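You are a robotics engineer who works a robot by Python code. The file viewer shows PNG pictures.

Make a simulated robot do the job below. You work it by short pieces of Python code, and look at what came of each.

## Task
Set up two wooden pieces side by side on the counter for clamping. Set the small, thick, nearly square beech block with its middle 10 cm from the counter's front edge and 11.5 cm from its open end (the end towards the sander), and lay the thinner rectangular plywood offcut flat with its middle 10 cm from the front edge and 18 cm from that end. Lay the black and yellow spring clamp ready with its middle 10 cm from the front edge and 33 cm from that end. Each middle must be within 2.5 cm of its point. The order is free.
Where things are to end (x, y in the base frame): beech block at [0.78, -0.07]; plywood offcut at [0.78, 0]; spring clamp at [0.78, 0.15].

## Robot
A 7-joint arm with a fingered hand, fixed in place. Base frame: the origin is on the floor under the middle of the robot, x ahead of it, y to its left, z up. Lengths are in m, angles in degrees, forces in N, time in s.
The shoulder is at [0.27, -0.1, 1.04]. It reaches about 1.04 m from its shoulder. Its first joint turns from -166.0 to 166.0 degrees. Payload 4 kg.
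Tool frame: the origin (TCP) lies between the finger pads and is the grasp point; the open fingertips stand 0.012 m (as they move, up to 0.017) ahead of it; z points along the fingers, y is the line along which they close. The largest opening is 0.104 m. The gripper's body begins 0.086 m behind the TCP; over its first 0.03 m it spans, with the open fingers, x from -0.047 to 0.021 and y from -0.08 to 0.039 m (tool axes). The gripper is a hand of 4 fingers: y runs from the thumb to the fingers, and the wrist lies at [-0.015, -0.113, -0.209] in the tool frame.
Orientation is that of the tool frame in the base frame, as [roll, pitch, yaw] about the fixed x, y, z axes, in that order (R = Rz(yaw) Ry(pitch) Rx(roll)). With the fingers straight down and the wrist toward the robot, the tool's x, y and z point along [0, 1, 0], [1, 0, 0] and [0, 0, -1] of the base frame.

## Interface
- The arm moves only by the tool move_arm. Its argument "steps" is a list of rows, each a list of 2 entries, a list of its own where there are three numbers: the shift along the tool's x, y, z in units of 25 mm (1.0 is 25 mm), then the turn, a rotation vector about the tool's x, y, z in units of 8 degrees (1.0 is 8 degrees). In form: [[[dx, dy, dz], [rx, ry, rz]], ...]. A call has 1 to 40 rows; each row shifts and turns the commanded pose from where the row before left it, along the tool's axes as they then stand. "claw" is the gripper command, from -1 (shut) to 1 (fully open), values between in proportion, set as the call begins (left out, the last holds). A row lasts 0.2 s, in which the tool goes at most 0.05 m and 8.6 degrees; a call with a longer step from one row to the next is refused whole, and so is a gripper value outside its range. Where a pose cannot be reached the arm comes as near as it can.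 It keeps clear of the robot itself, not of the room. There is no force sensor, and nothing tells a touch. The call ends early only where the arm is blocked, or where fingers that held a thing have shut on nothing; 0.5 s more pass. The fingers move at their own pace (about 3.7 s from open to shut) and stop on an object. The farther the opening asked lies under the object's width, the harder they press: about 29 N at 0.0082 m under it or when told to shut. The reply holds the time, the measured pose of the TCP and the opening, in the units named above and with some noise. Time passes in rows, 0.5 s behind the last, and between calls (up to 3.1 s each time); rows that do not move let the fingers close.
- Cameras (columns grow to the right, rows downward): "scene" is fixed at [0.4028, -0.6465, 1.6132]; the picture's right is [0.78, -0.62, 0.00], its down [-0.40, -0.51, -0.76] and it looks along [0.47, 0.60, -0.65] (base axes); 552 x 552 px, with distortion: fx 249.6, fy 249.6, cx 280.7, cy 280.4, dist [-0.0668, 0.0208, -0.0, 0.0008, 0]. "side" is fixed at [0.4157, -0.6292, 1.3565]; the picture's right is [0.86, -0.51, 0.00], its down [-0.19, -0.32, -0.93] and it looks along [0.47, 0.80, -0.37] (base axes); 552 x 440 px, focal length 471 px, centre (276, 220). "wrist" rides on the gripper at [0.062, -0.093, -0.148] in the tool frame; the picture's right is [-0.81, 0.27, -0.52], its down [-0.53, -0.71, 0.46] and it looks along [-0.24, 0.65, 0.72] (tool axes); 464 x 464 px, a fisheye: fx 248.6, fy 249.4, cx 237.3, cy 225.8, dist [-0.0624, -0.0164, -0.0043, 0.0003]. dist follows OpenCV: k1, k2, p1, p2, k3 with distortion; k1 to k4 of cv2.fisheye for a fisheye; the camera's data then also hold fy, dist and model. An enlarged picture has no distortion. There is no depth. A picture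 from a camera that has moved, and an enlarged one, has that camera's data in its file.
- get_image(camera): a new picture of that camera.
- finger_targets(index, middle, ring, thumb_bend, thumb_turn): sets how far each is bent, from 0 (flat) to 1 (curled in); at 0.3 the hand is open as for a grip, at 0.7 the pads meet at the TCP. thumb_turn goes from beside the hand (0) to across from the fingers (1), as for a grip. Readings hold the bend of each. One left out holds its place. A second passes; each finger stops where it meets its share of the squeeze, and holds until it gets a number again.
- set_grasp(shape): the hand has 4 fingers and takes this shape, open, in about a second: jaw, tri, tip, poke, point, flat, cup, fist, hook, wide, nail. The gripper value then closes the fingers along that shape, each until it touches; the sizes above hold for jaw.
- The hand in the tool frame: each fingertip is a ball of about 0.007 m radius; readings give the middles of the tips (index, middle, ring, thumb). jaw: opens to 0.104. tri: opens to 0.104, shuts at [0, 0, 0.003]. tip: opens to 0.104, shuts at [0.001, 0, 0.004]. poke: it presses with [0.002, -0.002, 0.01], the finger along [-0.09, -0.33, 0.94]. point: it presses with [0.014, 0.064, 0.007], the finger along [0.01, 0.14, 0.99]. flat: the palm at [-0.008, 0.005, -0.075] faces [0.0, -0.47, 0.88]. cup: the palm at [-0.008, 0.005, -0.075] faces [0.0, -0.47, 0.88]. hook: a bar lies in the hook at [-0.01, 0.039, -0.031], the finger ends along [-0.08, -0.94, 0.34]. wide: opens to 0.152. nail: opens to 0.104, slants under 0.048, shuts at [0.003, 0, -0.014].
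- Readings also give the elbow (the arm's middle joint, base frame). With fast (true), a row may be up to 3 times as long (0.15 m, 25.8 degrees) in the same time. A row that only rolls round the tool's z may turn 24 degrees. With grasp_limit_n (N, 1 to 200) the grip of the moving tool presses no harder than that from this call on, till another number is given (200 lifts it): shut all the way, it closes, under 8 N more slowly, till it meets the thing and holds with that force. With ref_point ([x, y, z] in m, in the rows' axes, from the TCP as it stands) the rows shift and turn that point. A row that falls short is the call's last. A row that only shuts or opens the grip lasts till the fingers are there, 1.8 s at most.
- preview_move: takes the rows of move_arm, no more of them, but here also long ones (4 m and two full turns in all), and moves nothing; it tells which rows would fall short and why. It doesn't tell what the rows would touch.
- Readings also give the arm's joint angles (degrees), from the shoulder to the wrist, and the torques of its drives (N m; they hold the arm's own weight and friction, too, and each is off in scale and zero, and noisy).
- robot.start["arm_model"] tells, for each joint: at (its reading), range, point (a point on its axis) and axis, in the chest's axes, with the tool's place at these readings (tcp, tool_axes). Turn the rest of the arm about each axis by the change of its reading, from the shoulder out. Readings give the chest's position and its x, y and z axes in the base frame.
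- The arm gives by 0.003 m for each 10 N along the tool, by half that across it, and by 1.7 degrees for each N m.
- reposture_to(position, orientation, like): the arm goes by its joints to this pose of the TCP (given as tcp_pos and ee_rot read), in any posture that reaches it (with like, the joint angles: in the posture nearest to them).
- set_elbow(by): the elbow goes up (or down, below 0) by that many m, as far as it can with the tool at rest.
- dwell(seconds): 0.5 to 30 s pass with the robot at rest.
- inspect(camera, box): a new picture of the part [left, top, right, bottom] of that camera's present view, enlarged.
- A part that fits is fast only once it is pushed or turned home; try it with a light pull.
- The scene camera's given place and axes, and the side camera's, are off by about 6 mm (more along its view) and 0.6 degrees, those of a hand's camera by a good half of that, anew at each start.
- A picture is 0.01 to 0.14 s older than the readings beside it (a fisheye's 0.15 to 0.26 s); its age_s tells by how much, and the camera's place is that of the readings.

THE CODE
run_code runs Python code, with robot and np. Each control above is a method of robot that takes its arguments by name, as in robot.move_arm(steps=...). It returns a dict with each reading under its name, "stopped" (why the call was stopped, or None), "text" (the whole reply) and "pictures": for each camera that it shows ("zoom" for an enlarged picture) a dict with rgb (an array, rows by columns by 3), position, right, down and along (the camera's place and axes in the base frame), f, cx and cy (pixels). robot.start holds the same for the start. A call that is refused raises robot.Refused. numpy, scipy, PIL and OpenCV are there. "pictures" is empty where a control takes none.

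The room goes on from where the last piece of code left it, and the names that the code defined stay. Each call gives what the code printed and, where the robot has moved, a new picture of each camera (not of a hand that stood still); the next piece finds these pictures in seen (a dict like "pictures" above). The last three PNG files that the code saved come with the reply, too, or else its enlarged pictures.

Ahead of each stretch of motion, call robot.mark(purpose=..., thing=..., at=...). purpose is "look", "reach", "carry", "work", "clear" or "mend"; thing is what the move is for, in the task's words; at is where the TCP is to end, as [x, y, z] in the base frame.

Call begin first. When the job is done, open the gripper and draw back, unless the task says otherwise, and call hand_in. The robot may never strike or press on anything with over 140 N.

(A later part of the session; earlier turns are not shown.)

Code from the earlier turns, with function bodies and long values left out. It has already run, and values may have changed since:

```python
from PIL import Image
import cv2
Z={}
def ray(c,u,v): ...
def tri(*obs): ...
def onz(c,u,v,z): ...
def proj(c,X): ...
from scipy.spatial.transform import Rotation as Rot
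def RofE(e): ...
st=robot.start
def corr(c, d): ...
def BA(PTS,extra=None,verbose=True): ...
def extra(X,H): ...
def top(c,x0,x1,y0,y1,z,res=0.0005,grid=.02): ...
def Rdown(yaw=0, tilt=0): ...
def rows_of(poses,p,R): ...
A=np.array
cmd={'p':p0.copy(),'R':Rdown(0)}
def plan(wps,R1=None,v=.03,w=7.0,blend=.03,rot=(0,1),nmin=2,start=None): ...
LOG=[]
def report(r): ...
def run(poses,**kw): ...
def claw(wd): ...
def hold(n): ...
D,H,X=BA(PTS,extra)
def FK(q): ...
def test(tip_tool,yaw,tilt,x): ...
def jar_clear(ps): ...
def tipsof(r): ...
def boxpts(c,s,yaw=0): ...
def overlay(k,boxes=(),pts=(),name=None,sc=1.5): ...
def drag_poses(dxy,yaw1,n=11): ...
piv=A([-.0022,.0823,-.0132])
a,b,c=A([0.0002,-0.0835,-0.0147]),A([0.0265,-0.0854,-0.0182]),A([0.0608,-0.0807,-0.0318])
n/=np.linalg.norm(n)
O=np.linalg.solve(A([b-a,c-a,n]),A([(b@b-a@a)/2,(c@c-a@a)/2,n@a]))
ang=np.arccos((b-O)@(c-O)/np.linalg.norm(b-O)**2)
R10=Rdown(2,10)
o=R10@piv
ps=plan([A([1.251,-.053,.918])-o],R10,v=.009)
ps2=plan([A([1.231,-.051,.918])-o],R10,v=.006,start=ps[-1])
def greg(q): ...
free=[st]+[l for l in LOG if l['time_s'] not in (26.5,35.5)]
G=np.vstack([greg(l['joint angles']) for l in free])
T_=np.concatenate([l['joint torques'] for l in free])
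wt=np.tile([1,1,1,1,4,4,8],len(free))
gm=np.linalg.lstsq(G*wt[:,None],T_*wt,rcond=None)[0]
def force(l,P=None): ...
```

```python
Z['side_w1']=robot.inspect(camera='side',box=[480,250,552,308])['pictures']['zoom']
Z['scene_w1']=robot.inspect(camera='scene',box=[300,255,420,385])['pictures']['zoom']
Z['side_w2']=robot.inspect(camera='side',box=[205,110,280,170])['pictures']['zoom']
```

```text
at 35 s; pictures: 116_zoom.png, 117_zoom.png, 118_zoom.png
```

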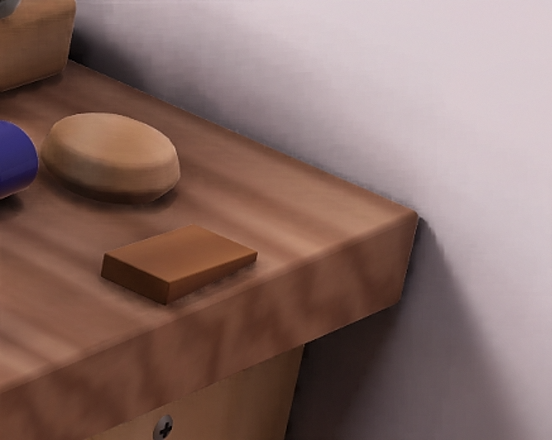

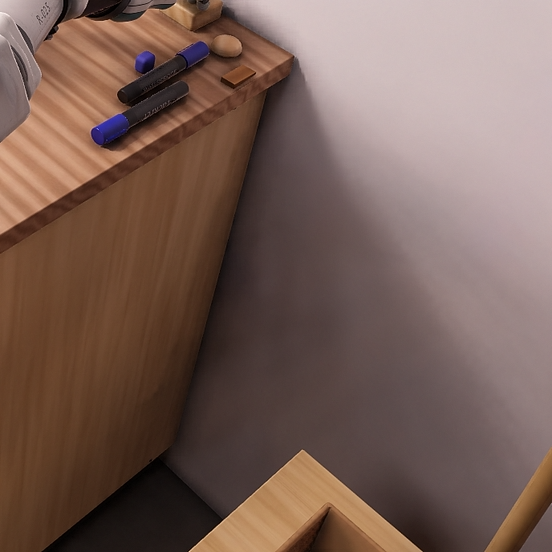

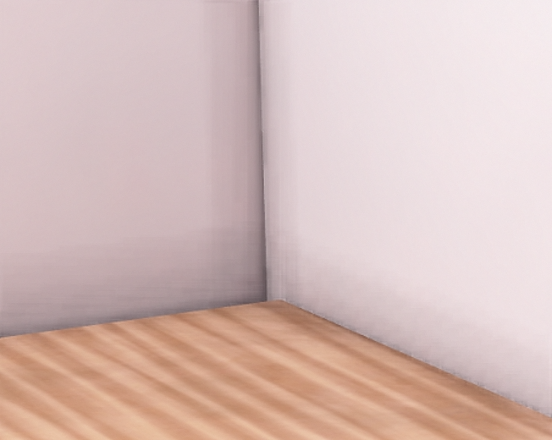

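```python
ZC={k:corr(v,D[k.split('_')[0]]) for k,v in Z.items()}
def ony(c,u,v,y):
    p,d=ray(c,u,v);return p+d*(y-p[1])/d[1]
c=ZC['scene_w1']
print('floor-wall',onz(c,163,460,0),onz(c,223,519,0),'corner',onz(c,294,56,.9007),onz(ZC['side_w1'],419,213,.9007),'edge',onz(ZC['side_w1'],70,59,.9007))
print('cab rear',[ (ony(c,266,90,y),ony(c,173,446,y)) for y in(-.165,-.17)])
print('BL',onz(ZC['side_w2'],279,299,.9007),'wallcorner',onz(ZC['side_w2'],267,300,.9007))
# fit a rounded box to the block's outline in the pictures after the first slide
from scipy.spatial import ConvexHull
sph=A([[np.cos(a)*np.cos(b),np.sin(a)*np.cos(b),np.sin(b)] for a in np.linspace(0,2*np.pi,16,endpoint=False) for b in np.linspace(-np.pi/2,np.pi/2,9)])
def hull(c,cen,s,rho,yaw=0):
    P=(boxpts(cen,A(s)-2*rho,yaw)[:,None]+rho*sph[None]).reshape(-1,3);uv=proj(c,P);return uv[ConvexHull(uv).vertices]
def show(keys,cens,s,rho,name,yaw=0,half=110,sc=3):
    ims=[]
    for k,cen in zip(keys,cens):
        c=ZC[k];h=hull(c,cen,s,rho,yaw);m=h.mean(0);hf=max(np.ptp(h,axis=0))*.65;sc=480/(2*hf)
        M=A([[sc,0,-sc*(m[0]-hf)],[0,sc,-sc*(m[1]-hf)]]);im=cv2.warpAffine(np.ascontiguousarray(c['rgb']),M,(480,480),flags=cv2.INTER_CUBIC)
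        cv2.polylines(im,[((h-.5)@M[:,:2].T+M[:,2]).round().astype(np.int32)],True,(0,255,0),1,cv2.LINE_AA)
        e=(proj(c,A([[cen[3] if len(cen)>3 else XE[k],y,.9007] for y in(.03,-.12)]))-.5)@M[:,:2].T+M[:,2]
        cv2.polylines(im,[e.round().astype(np.int32)],False,(0,0,255),1,cv2.LINE_AA)
        ims.append(im)
    Image.fromarray(np.hstack(ims)).save(name)
XE={k:1.2755 if k[0]=='s' else 1.278 for k in Z}
show(['side_block','scene_block','wrist_b1'],[[1.2505,-.0505,.9122]]*2+[[1.2535,-.055,.9122]],[.048,.055,.023],.003,'f1.png')
show(['side_block2','scene_block2','wrist_b4'],[[1.2435,-.0505,.9122]]*2+[[1.2465,-.055,.9122]],[.048,.055,.023],.003,'f2.png')
```

```text
floor-wall [ 1.2844 -0.1415  0.    ] [ 1.2828 -0.2746  0.    ] corner [ 1.2756 -0.1774  0.9007] [ 1.275  -0.178   0.9007] edge [ 1.2752 -0.0735  0.9007]
cab rear [(array([ 1.2578, -0.165 ,  0.8523]), array([ 1.263 , -0.165 ,  0.0965])), (array([ 1.249 , -0.17  ,  0.8601]), array([ 1.2542, -0.17  ,  0.112 ]))]
BL [1.2672 1.0734 0.9007] wallcorner [1.2604 1.0747 0.9007]
at 35 s; pictures: f1.png, f2.png
```

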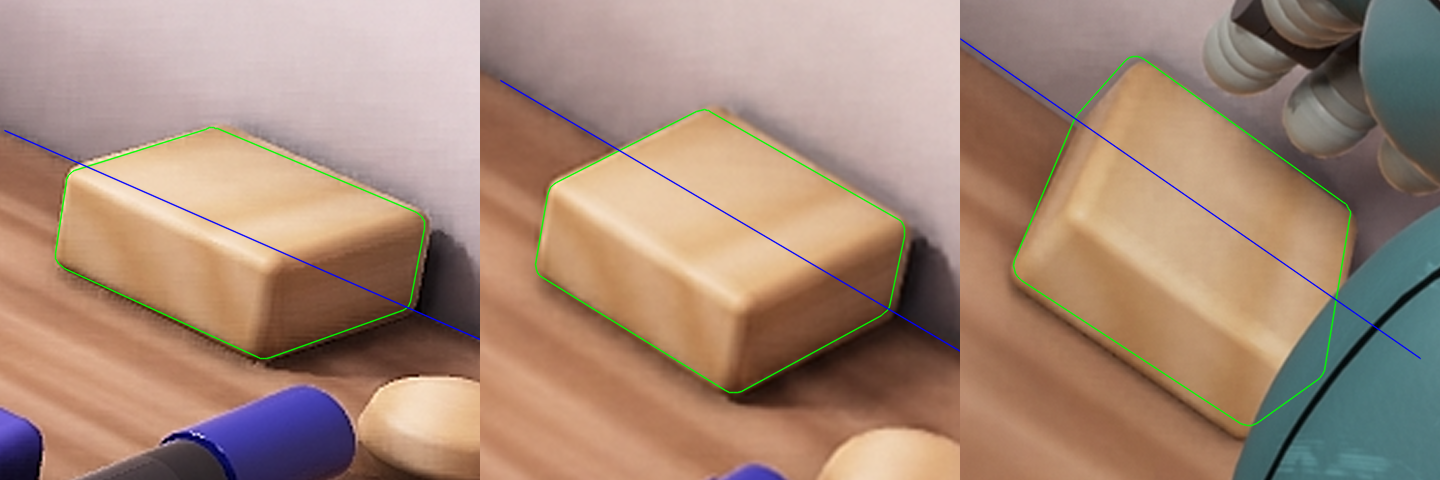

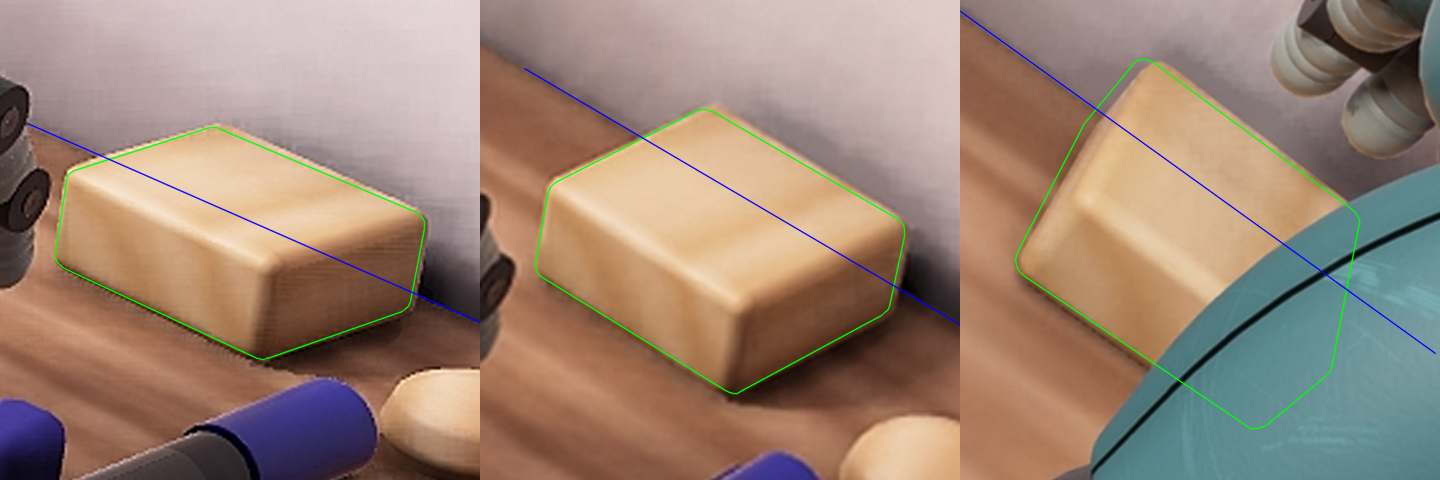

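```python
R18=Rdown(0,18);o=R18@piv
robot.mark(purpose='mend',thing='beech block',at=list(A([1.273,-.055,.929])-o))
pv0=cmd['p']+cmd['R']@piv
def pplan(wps,R1=None,start=None,**kw):
    p,R=start or (cmd['p'],cmd['R'])
    return [(q-Q@piv,Q) for q,Q in plan(wps,R1,start=(p+R@piv,R),**kw)]
ps=pplan([[1.235,-.051,.947],[1.268,-.052,.940]],R18,v=.014,blend=.015,rot=(.2,1))
print(len(ps),robot.preview_move(steps=rows_of(ps+[(A([1.275,-.052,.924])-o,R18)],cmd['p'],cmd['R']))['text'])
r=run(ps);print(force(r))
Z['side_b6']=robot.inspect(camera='side',box=[435,210,515,274])['pictures']['zoom']
Z['scene_b6']=robot.inspect(camera='scene',box=[320,228,368,276])['pictures']['zoom']
Z['wrist_b6']=robot.inspect(camera='wrist',box=[220,130,310,220])['pictures']['zoom']
```

```text
6 every row is in reach
fingertips at the last pose, as now bent (base frame): [[1.277, -0.045, 0.929], [1.279, -0.062, 0.929], [1.276, -0.078, 0.931], [1.118, 0.047, 0.942]]
stopped None t 37.3 tcp [ 1.1922 -0.0518  0.9009] err [-0.0016 -0.002  -0.0011] roterr [0.1 0.  0.1] grip 0.1697
 bend [0.14, 0.15, 0.13, 0.0, 0.09] q [-159.4, -77.0, -113.3, 54.1, -107.4, 35.7, 53.3] tau [-0.49, 33.56, 8.86, -3.67, -0.32, -0.81, 0.06] elbow [0.6743, -0.2118, 1.1205]
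 tips tool [[0.0062, 0.083, -0.0137], [-0.0113, 0.0853, -0.014], [-0.027, 0.0832, -0.0176], [0.1027, -0.0512, -0.0985]]
 tips base [[1.2669, -0.0455, 0.9396], [1.269, -0.063, 0.9406], [1.2659, -0.0787, 0.9433], [1.1129, 0.0506, 0.9789]]
(array([ 1.2, -0.2, -0.4]), array([-0.01,  0.13, -0.35,  0.1 ,  0.05, -0.04,  0.06]))
at 37 s; pictures: scene, wrist, side, 121_zoom.png, 122_zoom.png, 123_zoom.png
```

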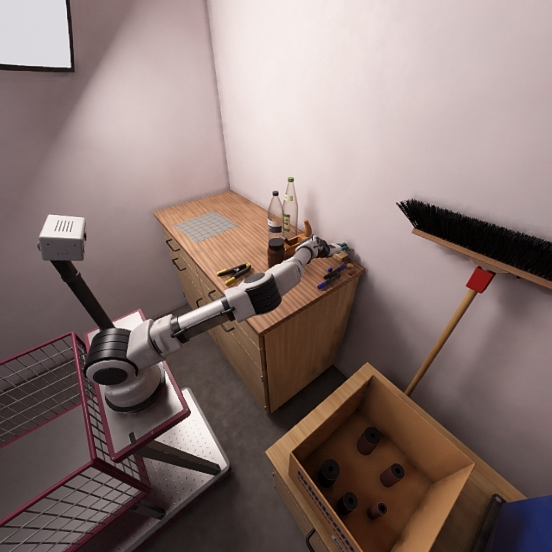

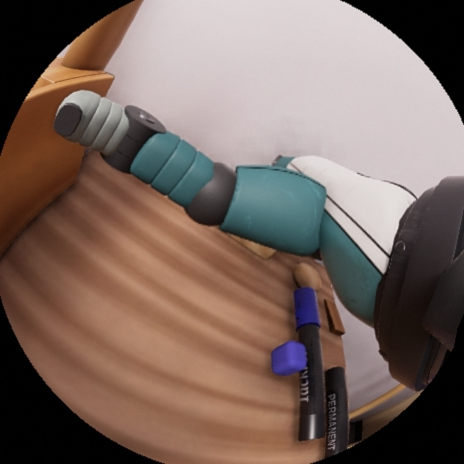

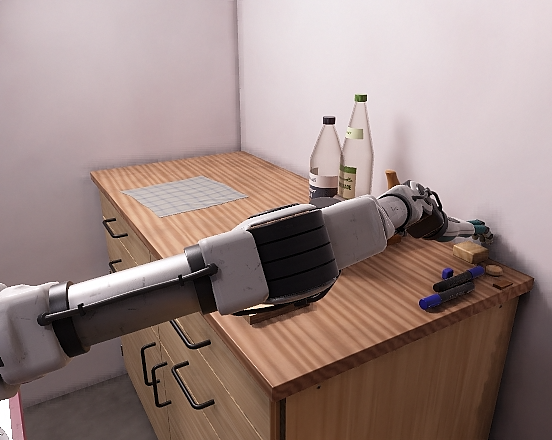

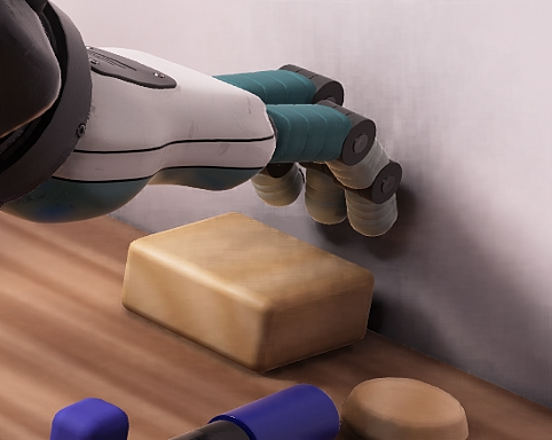

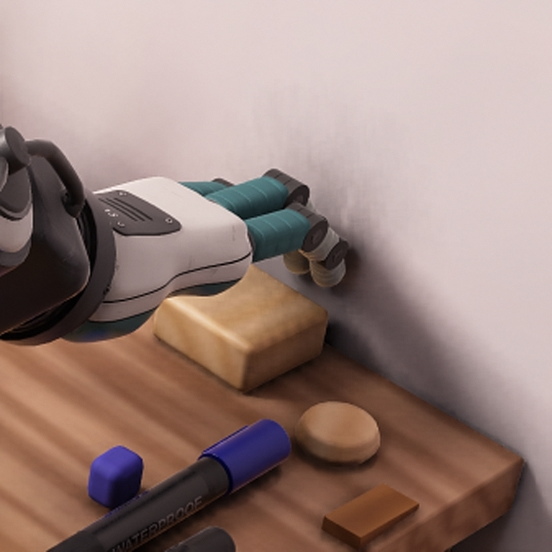

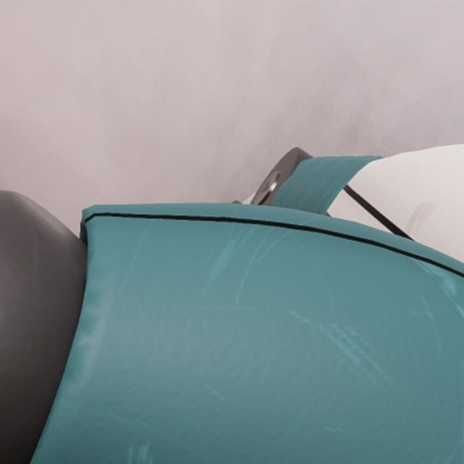

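```python
ZC={k:corr(v,D[k.split('_')[0]]) for k,v in Z.items()}
def onx(c,u,v,x):
    p,d=ray(c,u,v);return p+d*(x-p[0])/d[0]
g=X['gcap']+[0,0,.0]
s1=onx(ZC['side_bot'],372,75,1.279);s2=onx(ZC['scene_bot'],390,92,1.279);print(s1-g,s2-g)
e0=onx(ZC['scene_w1'],298,60,1.279);e1=onx(ZC['scene_w1'],350,190,1.279);print('edge shadow',e1-e0)
print('thumb',onz(ZC['side_b3'],70,358,.9007)-onz(ZC['side_b3'],40,320,.914))
# ring tip in the fixed cameras' frame
off=A([-.002,.0055,0])
T=tipsof(r)+off
print(proj(ZC['side_b6'],T[:3]),proj(ZC['scene_b6'],T[:3]))
B=boxpts([1.2445,-.0505,.9125],[.05,.055,.0235])
for xw in [1.276,1.278,1.281,1.284]:
    print(xw,onx(ZC['side_b6'],390,235,xw)-T[2],onx(ZC['side_b6'],337,220,xw)-T[1])
im=Z['side_b6']['rgb'][120:340,230:470].astype(float);im=255*(im/255)**.55
Image.fromarray(im.astype(np.uint8)).resize((960,880),Image.BICUBIC).save('sh.png')
overlay('side_b6',[B],T[:3]);overlay('scene_b6',[B],T[:3])
```

```text
[ 0.0927 -0.035  -0.0517] [ 0.0927 -0.0352 -0.0458]
edge shadow [ 0.     -0.1052 -0.1225]
thumb [ 0.0059 -0.0131 -0.0133]
[[275.6336 184.6422]
 [328.3148 199.9328]
 [367.3311 211.8566]] [[263.5786 241.9315]
 [298.9596 256.3598]
 [324.1798 269.9167]]
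1.276 [ 0.0121 -0.0011 -0.0103] [ 0.009   0.0018 -0.0097]
1.278 [ 0.0141  0.0002 -0.0113] [ 0.011   0.0031 -0.0107]
1.281 [ 0.0171  0.0021 -0.0127] [ 0.014   0.0051 -0.0122]
1.284 [ 0.0201  0.004  -0.0142] [ 0.017   0.0071 -0.0136]
at 37 s; pictures: sh.png, ov_side_b6.png, ov_scene_b6.png
```

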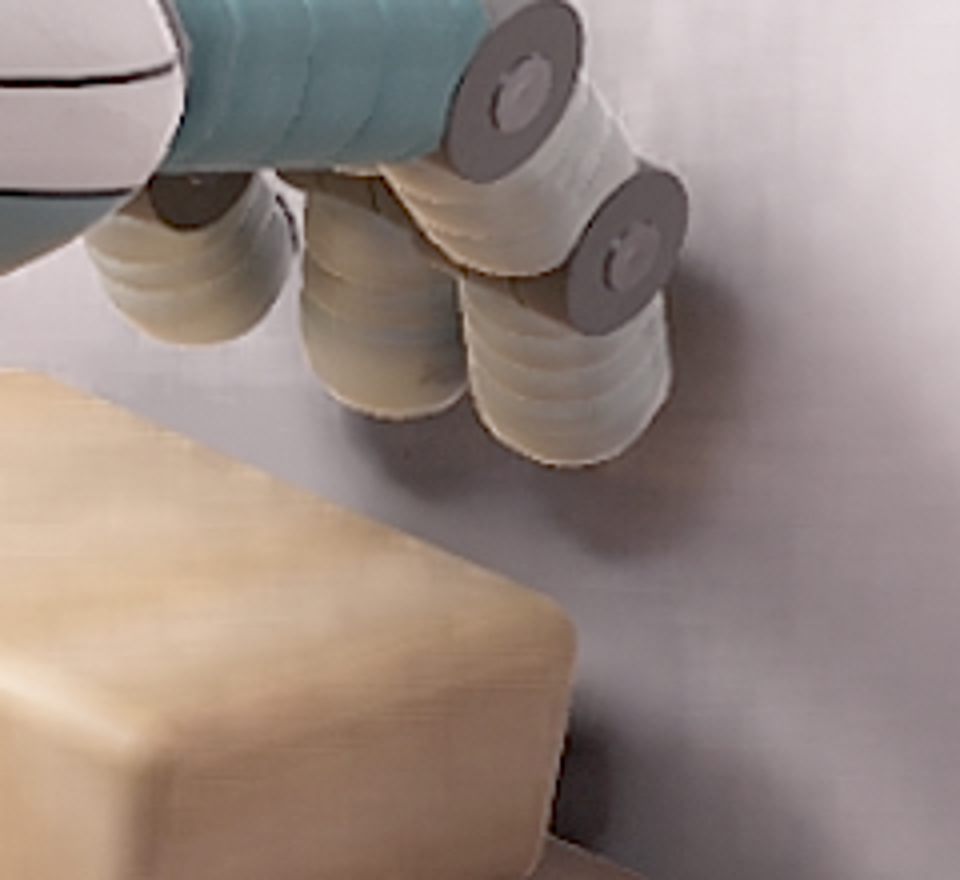

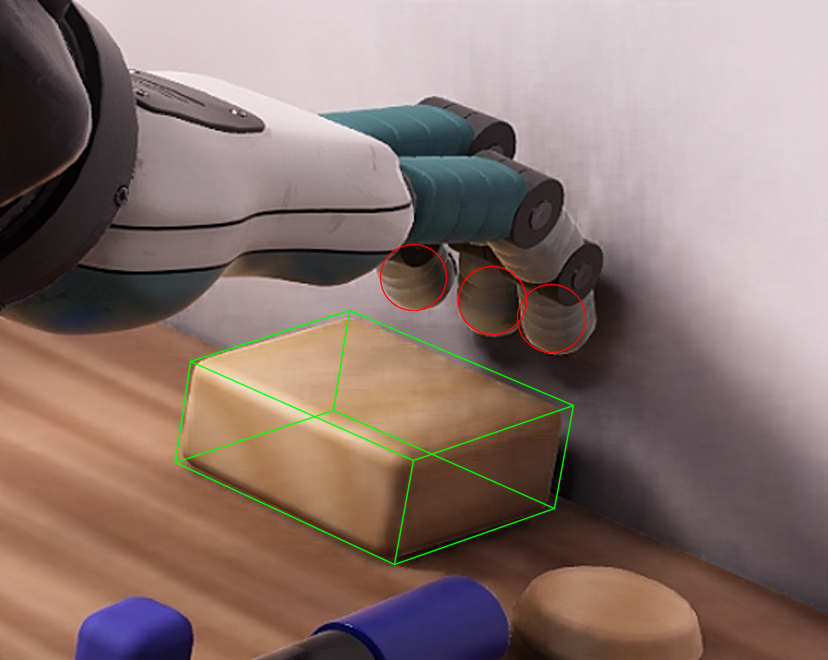

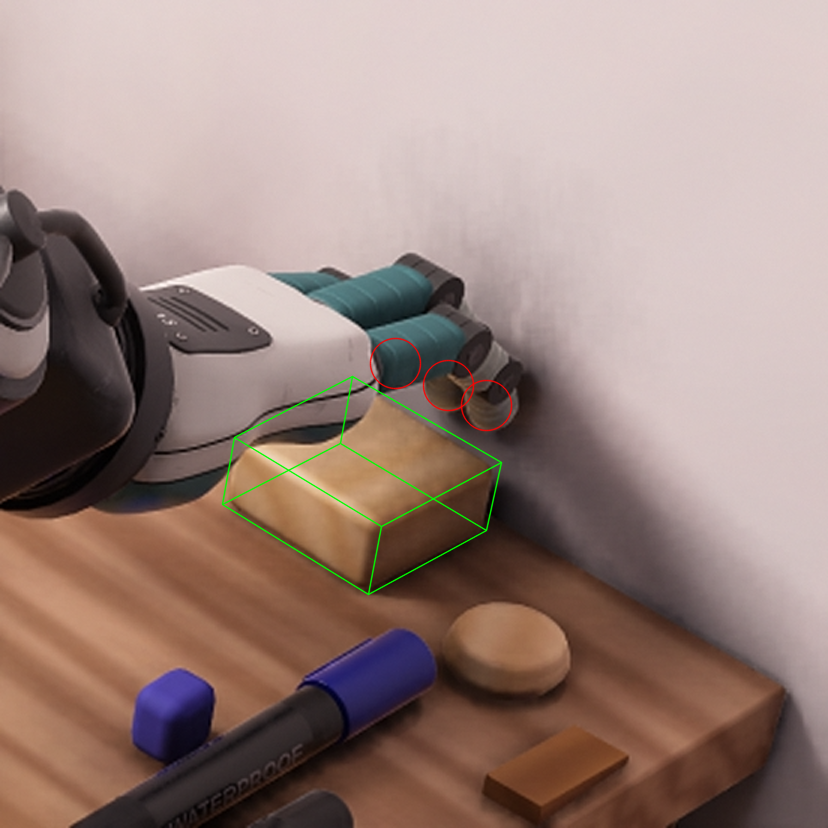

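```python
robot.mark(purpose='work',thing='beech block',at=list(A([1.16,-.041,.929])-Rdown(9,15)@piv))
ps=pplan([[1.2722,-.0515,.935],[1.2722,-.0515,.925]],v=.006,blend=.004)
r=run(ps);print(force(r))
Z['side_b7']=robot.inspect(camera='side',box=[435,210,515,274])['pictures']['zoom']
Z['scene_b7']=robot.inspect(camera='scene',box=[320,228,368,276])['pictures']['zoom']
```

```text
stopped None t 38.7 tcp [ 1.1972 -0.0501  0.8884] err [-0.0008 -0.0008  0.0014] roterr [ 0.  -0.8  0.3] grip 0.1704
 bend [0.13, 0.15, 0.13, 0.0, 0.09] q [-160.0, -78.3, -113.9, 53.1, -109.4, 34.3, 54.7] tau [-0.5, 28.91, 7.06, -3.2, 0.15, 0.11, -0.03] elbow [0.6756, -0.2087, 1.1113]
 tips tool [[0.0061, 0.0842, -0.015], [-0.0113, 0.0853, -0.014], [-0.027, 0.0832, -0.0176], [0.1027, -0.0512, -0.0985]]
 tips base [[1.272, -0.0436, 0.9297], [1.2735, -0.061, 0.9291], [1.2704, -0.0767, 0.9319], [1.1165, 0.0522, 0.9651]]
(array([0.1, 0.2, 4.9]), array([-0.43,  0.07,  0.04, -0.49,  0.04,  0.06, -0.  ]))
at 39 s; pictures: scene, wrist, side, 126_zoom.png, 127_zoom.png
```

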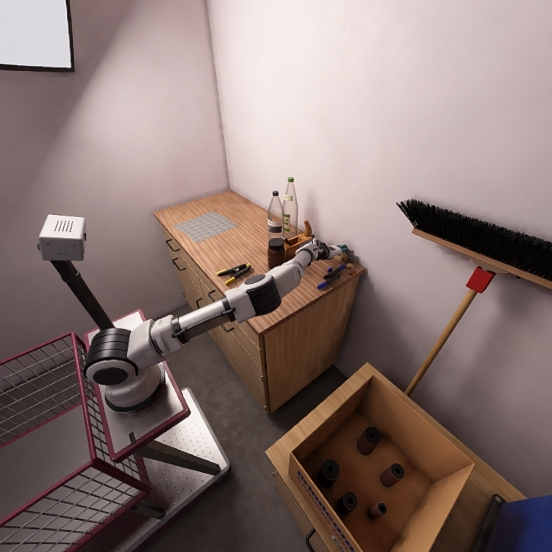

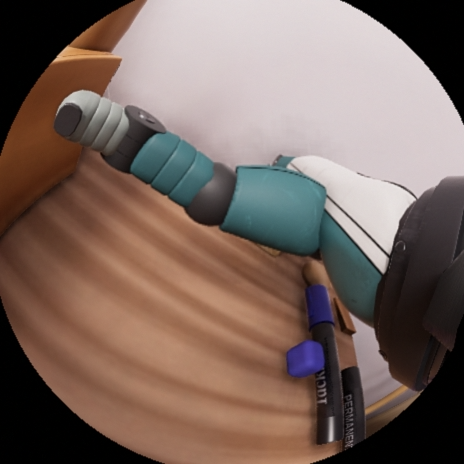

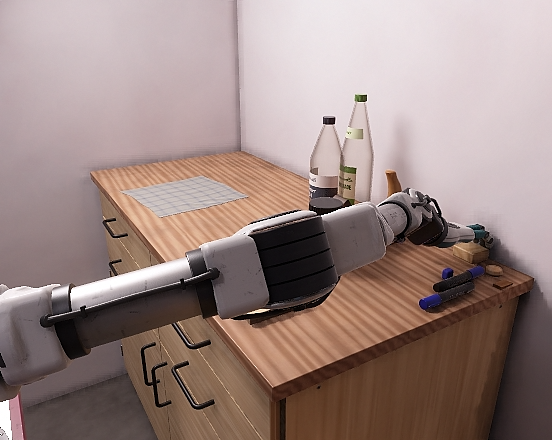

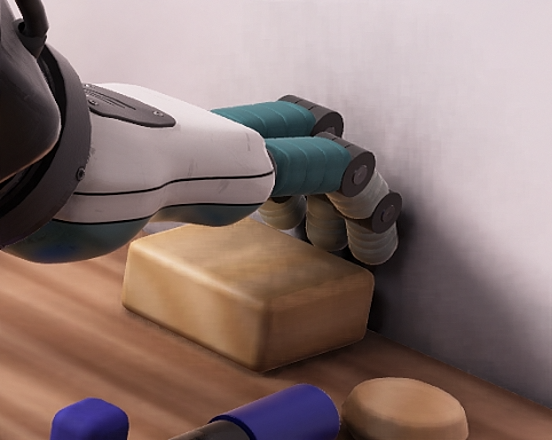

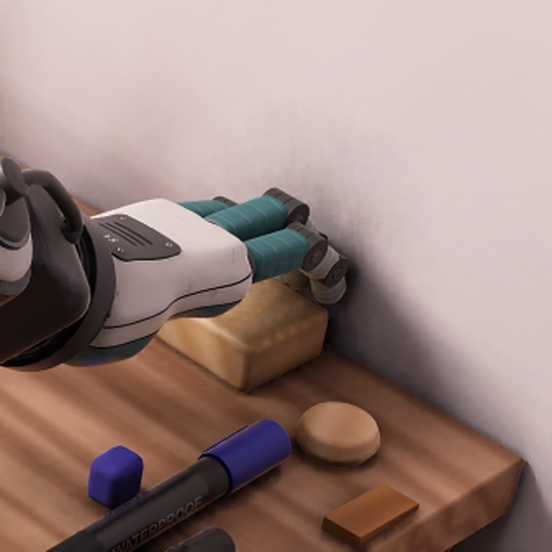

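```python
ps=pplan([[1.254,-.0505,.9245]],v=.005)
r=run(ps);print(force(r))
Z['side_b8']=robot.inspect(camera='side',box=[435,210,515,274])['pictures']['zoom']
Z['scene_b8']=robot.inspect(camera='scene',box=[320,228,368,276])['pictures']['zoom']
```

```text
stopped None t 40.2 tcp [ 1.1802 -0.0493  0.889 ] err [ 0.0004 -0.001   0.0025] roterr [ 0.  -0.4  0.1] grip 0.1707
 bend [0.12, 0.14, 0.13, 0.0, 0.09] q [-157.7, -76.5, -114.3, 59.3, -112.7, 35.4, 60.2] tau [-0.88, 28.95, 7.52, -2.89, 0.25, -0.07, -0.06] elbow [0.6716, -0.2238, 1.1225]
 tips tool [[0.0058, 0.085, -0.0158], [-0.0113, 0.0858, -0.014], [-0.027, 0.0832, -0.0176], [0.1027, -0.0512, -0.0985]]
 tips base [[1.2559, -0.0434, 0.9308], [1.2572, -0.0605, 0.9294], [1.2536, -0.0762, 0.932], [1.1003, 0.0533, 0.9663]]
(array([ 1.5, -0.3,  4.1]), array([-0.3 ,  0.24, -0.27, -0.5 ,  0.11,  0.02, -0.02]))
at 40 s; pictures: scene, wrist, side, 130_zoom.png, 131_zoom.png
```

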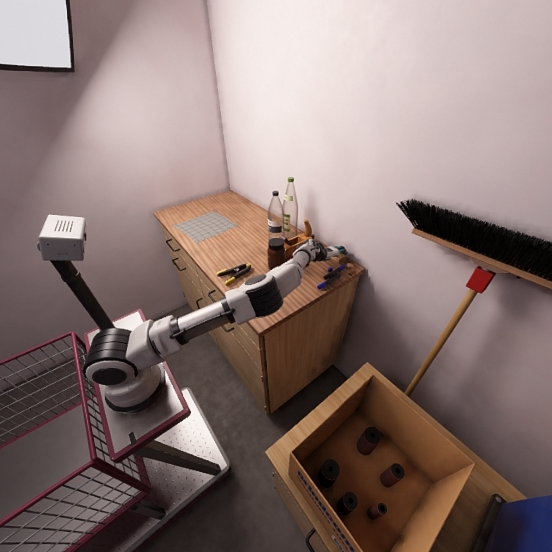

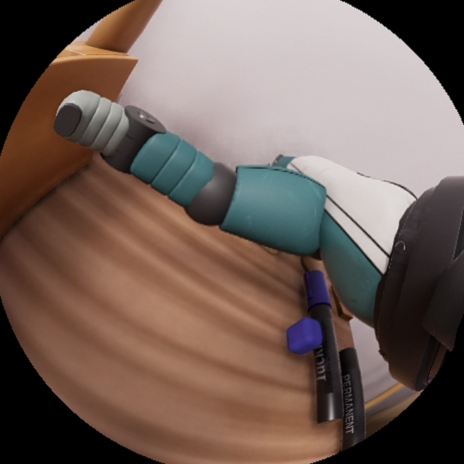

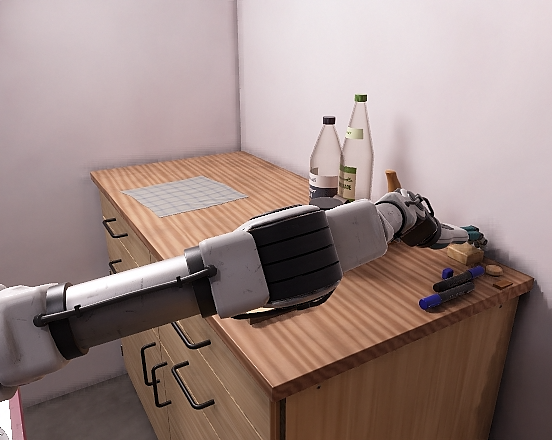

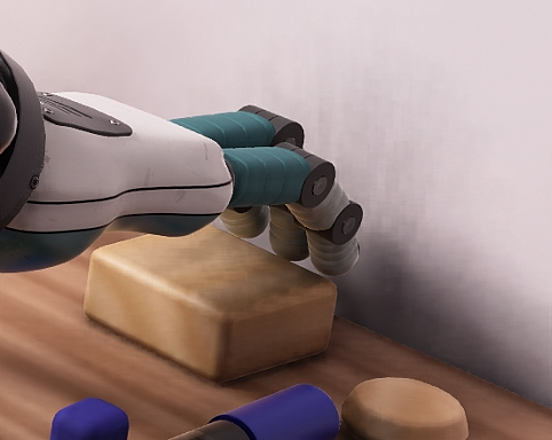

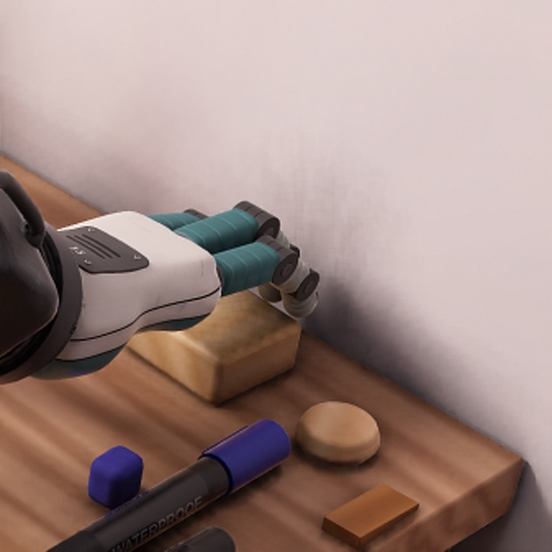

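```python
ps=pplan([[1.181,-.0395,.9238]],Rdown(10,18),v=.009)
for p,R in ps[::3]+ps[-1:]: print('cam',p+R@A([.062,-.093,-.148]),'thumb',p+R@A([0.1027,-0.0512,-0.0985]))
pv=robot.preview_move(steps=rows_of(ps,cmd['p'],cmd['R']))['text'];print(len(ps),pv)
r=run(ps);print(force(r))
Z['side_b9']=robot.inspect(camera='side',box=[390,215,490,295])['pictures']['zoom']
Z['scene_b9']=robot.inspect(camera='scene',box=[300,235,360,295])['pictures']['zoom']
```

```text
cam [1.0439 0.0122 0.9985] thumb [1.0986 0.0533 0.9644]
cam [1.0264 0.0064 0.9984] thumb [1.0795 0.0496 0.9642]
cam [ 0.9997 -0.0004  0.9981] thumb [1.0507 0.0454 0.964 ]
cam [ 0.9755 -0.0071  0.9979] thumb [1.0242 0.0411 0.9638]
cam [ 0.9646 -0.0125  0.9978] thumb [1.0118 0.0372 0.9637]
cam [ 0.9646 -0.0125  0.9978] thumb [1.0118 0.0372 0.9637]
13 every row is in reach
fingertips at the last pose, as now bent (base frame): [[1.181, -0.032, 0.927], [1.185, -0.049, 0.926], [1.184, -0.065, 0.928], [1.011, 0.035, 0.964]]
stopped None t 43.2 tcp [ 1.1087 -0.0514  0.8882] err [ 0.0011 -0.0012  0.0024] roterr [ 0.09 -0.49 -0.3 ] grip 0.171
 bend [0.11, 0.13, 0.12, 0.0, 0.09] q [-146.7, -72.4, -112.7, 79.4, -119.2, 30.9, 65.0] tau [-0.5, 26.06, 7.84, -2.11, 0.43, -0.04, -0.07] elbow [0.6321, -0.294, 1.1541]
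 tips tool [[0.0059, 0.0866, -0.016], [-0.0109, 0.0872, -0.0153], [-0.0272, 0.0842, -0.0174], [0.1027, -0.0512, -0.0985]]
 tips base [[1.1837, -0.0326, 0.9309], [1.1873, -0.049, 0.9304], [1.1865, -0.0657, 0.9314], [1.0127, 0.0364, 0.9654]]
(array([2.5, 0. , 4.9]), array([-0.16,  0.41, -0.37, -0.44,  0.17, -0.04, -0.01]))
at 43 s; pictures: scene, wrist, side, 135_zoom.png, 136_zoom.png
```

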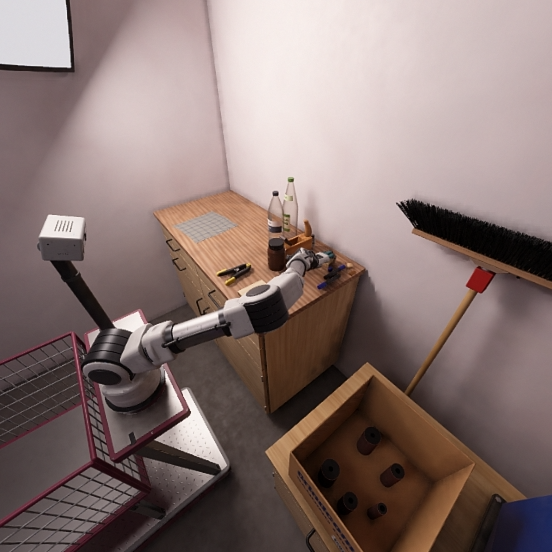

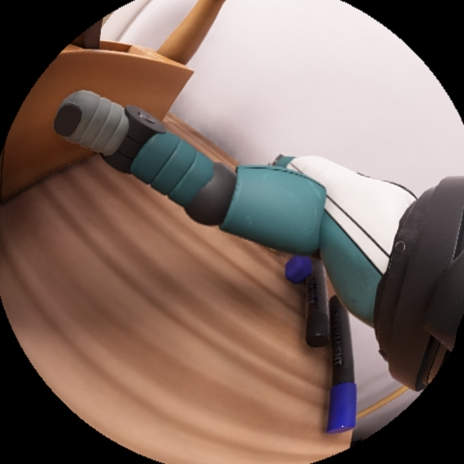

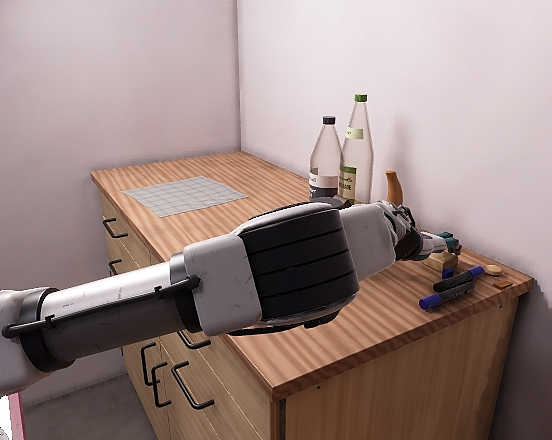

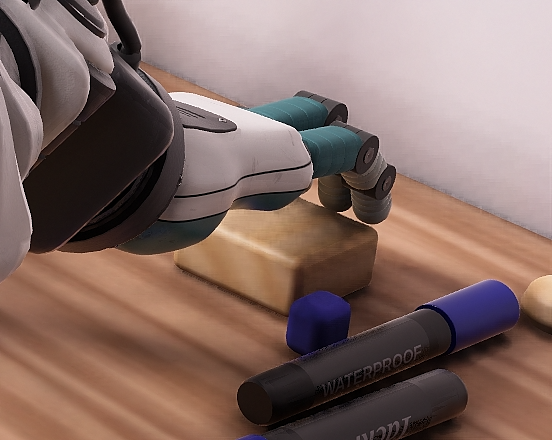

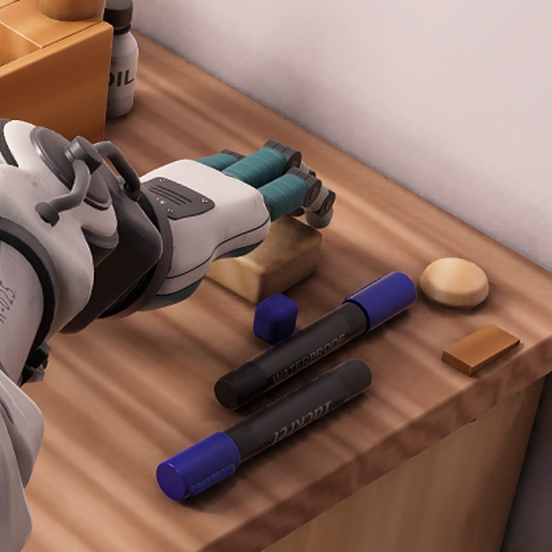

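```python
ZC={k:corr(v,D[k.split('_')[0]]) for k,v in Z.items()};XE={k:1.2755 for k in Z}
Rg=Rdown(10,2)
robot.mark(purpose='reach',thing='beech block',at=[1.16,-.042,.916])
ps=plan([[1.114,-.049,.912],[1.158,-.040,.932]],Rg,v=.018,w=5,blend=.02)
pv=robot.preview_move(steps=rows_of(ps,cmd['p'],cmd['R']))['text'];print(len(ps),pv)
for p,R in ps: print('tip',p+R@piv,'thumb',p+R@A([0.1027,-0.0512,-0.0985]))
if pv.startswith('every'):
    r=run(ps)
    r=robot.set_grasp(shape='jaw');report(r)
    Z['wrist_g1']=robot.inspect(camera='wrist',box=[170,200,310,340])['pictures']['zoom']
    Z['side_g1']=robot.inspect(camera='side',box=[390,215,490,295])['pictures']['zoom']
    Z['scene_g1']=robot.inspect(camera='scene',box=[300,235,360,295])['pictures']['zoom']
```

```text
6 every row is in reach
fingertips at the last pose, as now bent (base frame): [[1.24, -0.021, 0.951], [1.244, -0.037, 0.95], [1.244, -0.054, 0.952], [1.086, 0.05, 1.029]]
tip [ 1.1835 -0.039   0.9266] thumb [1.0157 0.0379 0.9716]
tip [ 1.1897 -0.0379  0.9356] thumb [1.0243 0.0395 0.988 ]
tip [ 1.2033 -0.0352  0.9438] thumb [1.041  0.0427 1.0046]
tip [ 1.2203 -0.0317  0.947 ] thumb [1.0616 0.0468 1.0161]
tip [ 1.2335 -0.0291  0.9486] thumb [1.0783 0.0501 1.0245]
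tip [ 1.2389 -0.028   0.9481] thumb [1.0864 0.0517 1.0287]
stopped None t 44.8 tcp [ 1.1575 -0.0412  0.9317] err [-0.0005 -0.0012 -0.0003] roterr [0.2  0.03 0.  ] grip 0.1707
 bend [0.12, 0.16, 0.12, 0.0, 0.09] q [-162.5, -76.3, -106.3, 42.4, -78.9, 51.5, 16.4] tau [-0.01, 33.8, 7.52, -3.32, -0.15, -0.86, 0.04] elbow [0.6797, -0.189, 1.131]
 tips tool [[0.0055, 0.0852, -0.0159], [-0.0107, 0.084, -0.0126], [-0.0286, 0.0844, -0.0162], [0.1027, -0.0512, -0.0985]]
 tips base [[1.2399, -0.0212, 0.9506], [1.2416, -0.0373, 0.9472], [1.245, -0.0549, 0.9507], [1.0859, 0.0501, 1.0287]]
stopped None t 45.7 tcp [ 1.1579 -0.0414  0.9319] err [-0.0001 -0.0014 -0.0001] roterr [ 0.1   0.02 -0.  ] grip 0.1016
 bend [0.3, 0.29, 0.27, 0.3, 0.92] q [-162.5, -76.3, -106.4, 42.5, -79.1, 51.4, 16.6] tau [-0.12, 33.53, 7.91, -3.34, -0.07, -0.76, -0.03] elbow [0.6797, -0.189, 1.131]
 tips tool [[0.0058, 0.0589, 0.0015], [-0.011, 0.0626, 0.0024], [-0.0282, 0.0654, -0.0027], [0.0081, -0.0628, 0.001]]
 tips base [[1.2149, -0.0255, 0.9325], [1.2215, -0.0414, 0.9317], [1.2271, -0.0578, 0.9368], [1.0947, -0.0443, 0.9287]]
at 46 s; pictures: scene, wrist, side, 141_zoom.png, 142_zoom.png, 143_zoom.png
```

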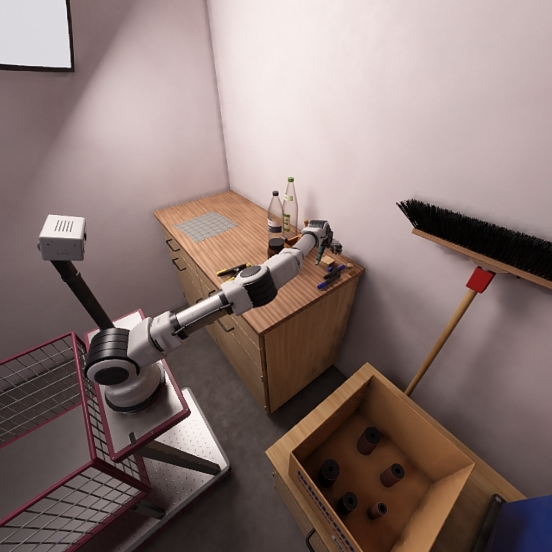

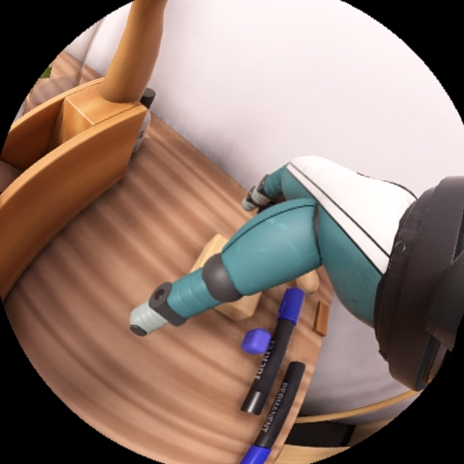

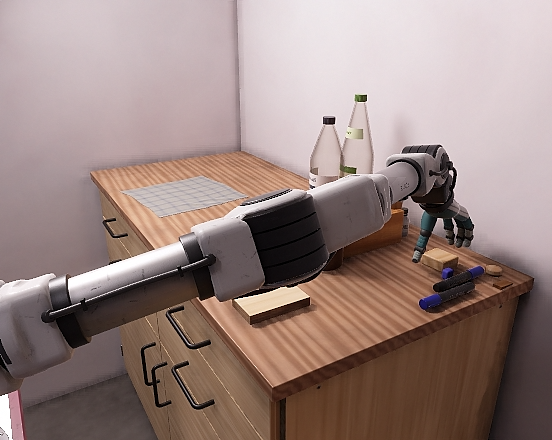

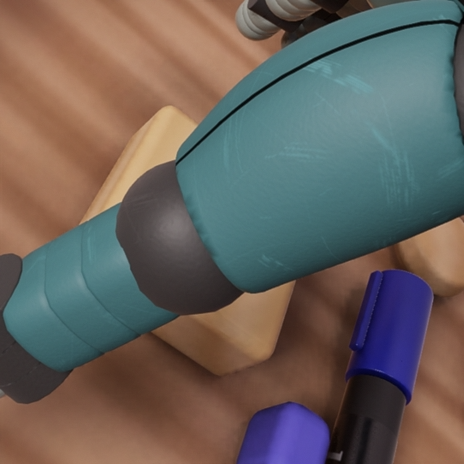

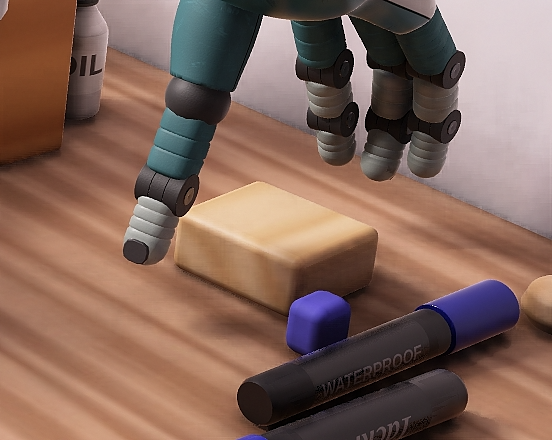

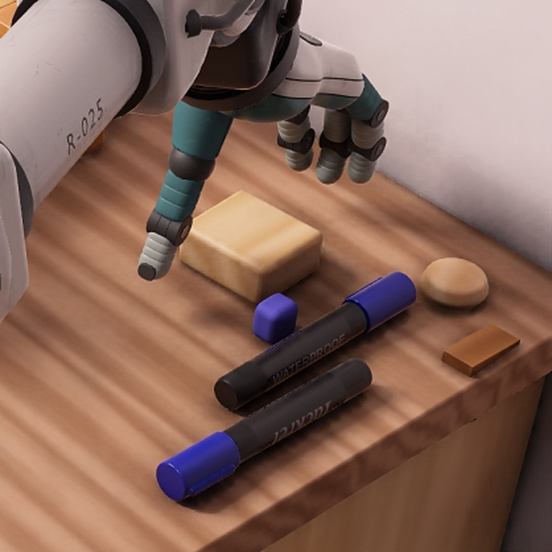

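```python
ZC={k:corr(v,D[k.split('_')[0]]) for k,v in Z.items()};XE={k:1.2755 for k in Z}
for k,pts in [('scene_g1',[(242,189),(323,229),(262,269)]),('side_g1',[(259,180),(379,228),(300,262)]),('wrist_g1',[(170,102),(268,363)])]:
    print(k,[onz(ZC[k],u,v,.9235) for u,v in pts])
show(['side_g1','scene_g1','wrist_g1'],[[1.157,-.043,.9125]]*2+[[1.159,-.048,.9125]],[.05,.055,.0235],.003,'f1.png',yaw=10)
```

```text
scene_g1 [array([ 1.1792, -0.0139,  0.9235]), array([ 1.186 , -0.0645,  0.9235]), array([ 1.1366, -0.0689,  0.9235])]
side_g1 [array([ 1.1793, -0.0137,  0.9235]), array([ 1.1849, -0.066 ,  0.9235]), array([ 1.1374, -0.0702,  0.9235])]
wrist_g1 [array([ 1.1798, -0.0184,  0.9235]), array([ 1.1355, -0.0758,  0.9235])]
at 46 s; pictures: f1.png
```

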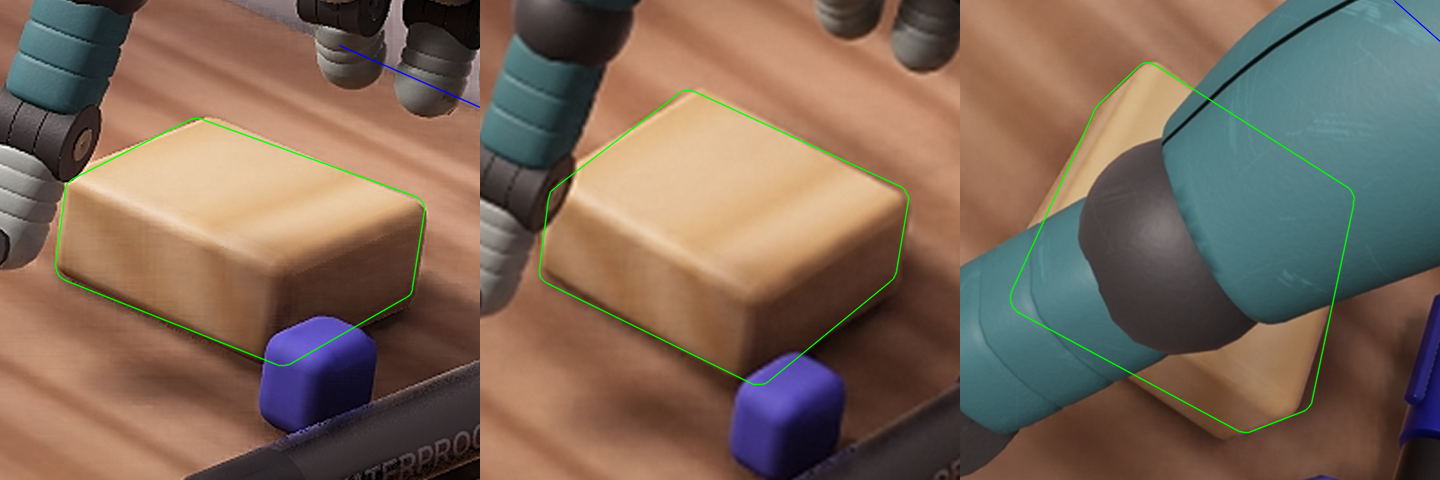

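```python
Rg=Rdown(6.5,2)
ps=plan([[1.1575,-.040,.9155]],Rg,v=.008)
pv=robot.preview_move(steps=rows_of(ps+[(A([1.155,-.039,.95]),Rg)],cmd['p'],cmd['R']))['text'];print(len(ps),pv)
if pv.startswith('every'):
    r=run(ps,claw=claw(.068))
    r=run(hold(1),claw=-1,grasp_limit_n=10)
    Z['wrist_g2']=robot.inspect(camera='wrist',box=[170,200,310,340])['pictures']['zoom']
    Z['side_g2']=robot.inspect(camera='side',box=[390,215,490,295])['pictures']['zoom']
```

```text
3 every row is in reach
fingertips at the last pose, as now bent (base frame): [[1.212, -0.028, 0.95], [1.216, -0.044, 0.949], [1.221, -0.061, 0.954], [1.092, -0.039, 0.947]]
stopped None t 46.8 tcp [ 1.1566 -0.0406  0.9153] err [-0.0009 -0.0006 -0.0002] roterr [ 0.01 -0.1   0.2 ] grip 0.0665
 bend [0.45, 0.43, 0.44, 0.45, 0.99] q [-162.5, -76.4, -108.9, 44.6, -81.5, 49.9, 23.1] tau [0.1, 33.41, 7.85, -3.72, -0.14, -0.79, -0.02] elbow [0.6753, -0.1879, 1.1296]
 tips tool [[0.0063, 0.0404, 0.0039], [-0.0108, 0.042, 0.0049], [-0.0284, 0.0427, -0.0002], [-0.0002, -0.0399, 0.0035]]
 tips base [[1.1961, -0.0296, 0.9129], [1.1997, -0.0464, 0.9119], [1.2023, -0.0638, 0.9171], [1.1171, -0.0454, 0.9103]]
stopped None t 48.4 tcp [ 1.157  -0.041   0.9155] err [-0.0005 -0.001   0.    ] roterr [ 0.01 -0.1   0.1 ] grip 0.0443
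 bend [0.53, 0.54, 0.54, 0.53, 1.0] q [-162.5, -76.4, -108.9, 44.4, -81.5, 50.0, 22.9] tau [-0.18, 33.9, 7.87, -3.34, -0.14, -0.81, -0.03] elbow [0.6753, -0.1879, 1.1296]
 tips tool [[0.0067, 0.0288, 0.0037], [-0.0111, 0.0296, 0.0041], [-0.0286, 0.0279, 0.0009], [0.0011, -0.0315, 0.0036]]
 tips base [[1.185, -0.031, 0.9129], [1.1878, -0.0486, 0.9125], [1.188, -0.0662, 0.9156], [1.1257, -0.0435, 0.9107]]
at 48 s; pictures: scene, wrist, side, 148_zoom.png, 149_zoom.png
```

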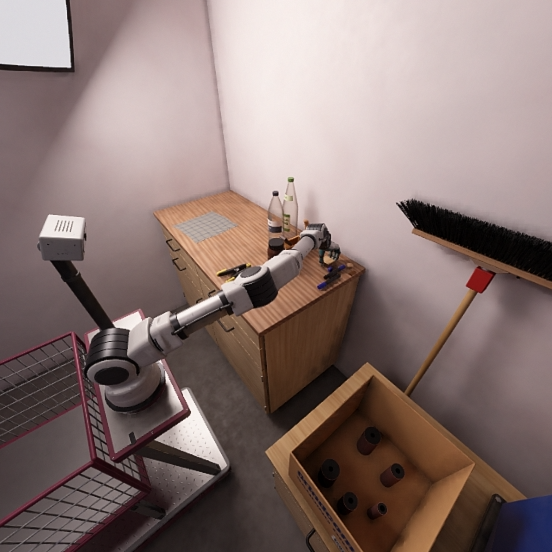

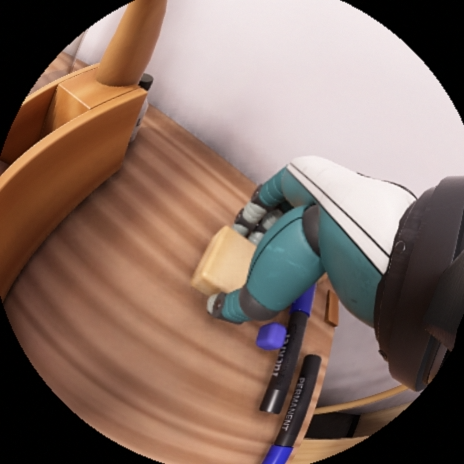

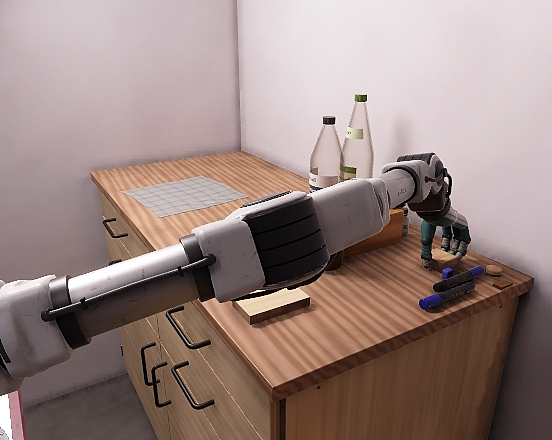

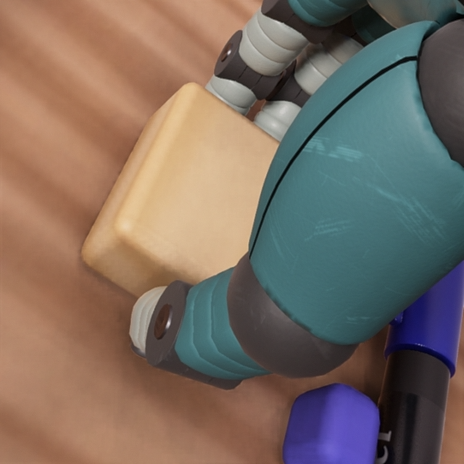

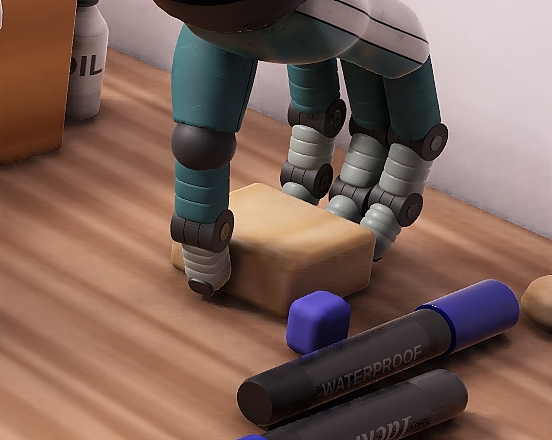

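```python
Rp=Rdown(1,2)
robot.mark(purpose='carry',thing='beech block',at=[.7795,-.062,.9155])
ps=plan([[1.155,-.039,.962],[.7795,-.062,.965],[.7795,-.062,.938]],Rp,v=.04,blend=.03,rot=(.3,.9))
pv=robot.preview_move(steps=rows_of(ps+[(A([.7795,-.062,.9155]),Rp)],cmd['p'],cmd['R']))['text'];print(len(ps),jar_clear(ps),pv)
if pv.startswith('every'):
    r=run(ps)
    Z['wrist_g3']=robot.inspect(camera='wrist',box=[90,150,290,350])['pictures']['zoom']
    Z['side_g3']=robot.inspect(camera='side',box=[220,250,350,354])['pictures']['zoom']
```

```text
17 0.04701250558450688 every row is in reach
fingertips at the last pose, as now bent (base frame): [[0.808, -0.057, 0.912], [0.808, -0.074, 0.912], [0.807, -0.091, 0.916], [0.747, -0.063, 0.911]]
stopped None t 52.2 tcp [ 0.7771 -0.0643  0.939 ] err [-0.0024 -0.0023  0.001 ] roterr [-0.1  0.1  0.1] grip 0.0427
 bend [0.54, 0.54, 0.55, 0.52, 1.0] q [-121.7, -41.6, -101.4, 131.9, -106.0, 41.3, 91.7] tau [-0.72, 16.02, 7.89, -5.24, -0.37, -0.05, -0.02] elbow [0.4555, -0.326, 1.3512]
 tips tool [[0.0057, 0.0278, 0.0036], [-0.0108, 0.0275, 0.0047], [-0.0286, 0.0279, 0.0009], [0.0005, -0.032, 0.0028]]
 tips base [[0.8049, -0.0581, 0.9363], [0.8049, -0.0746, 0.9352], [0.8056, -0.0924, 0.9391], [0.7452, -0.0644, 0.9351]]
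at 52 s; pictures: scene, wrist, side, 153_zoom.png, 154_zoom.png
```

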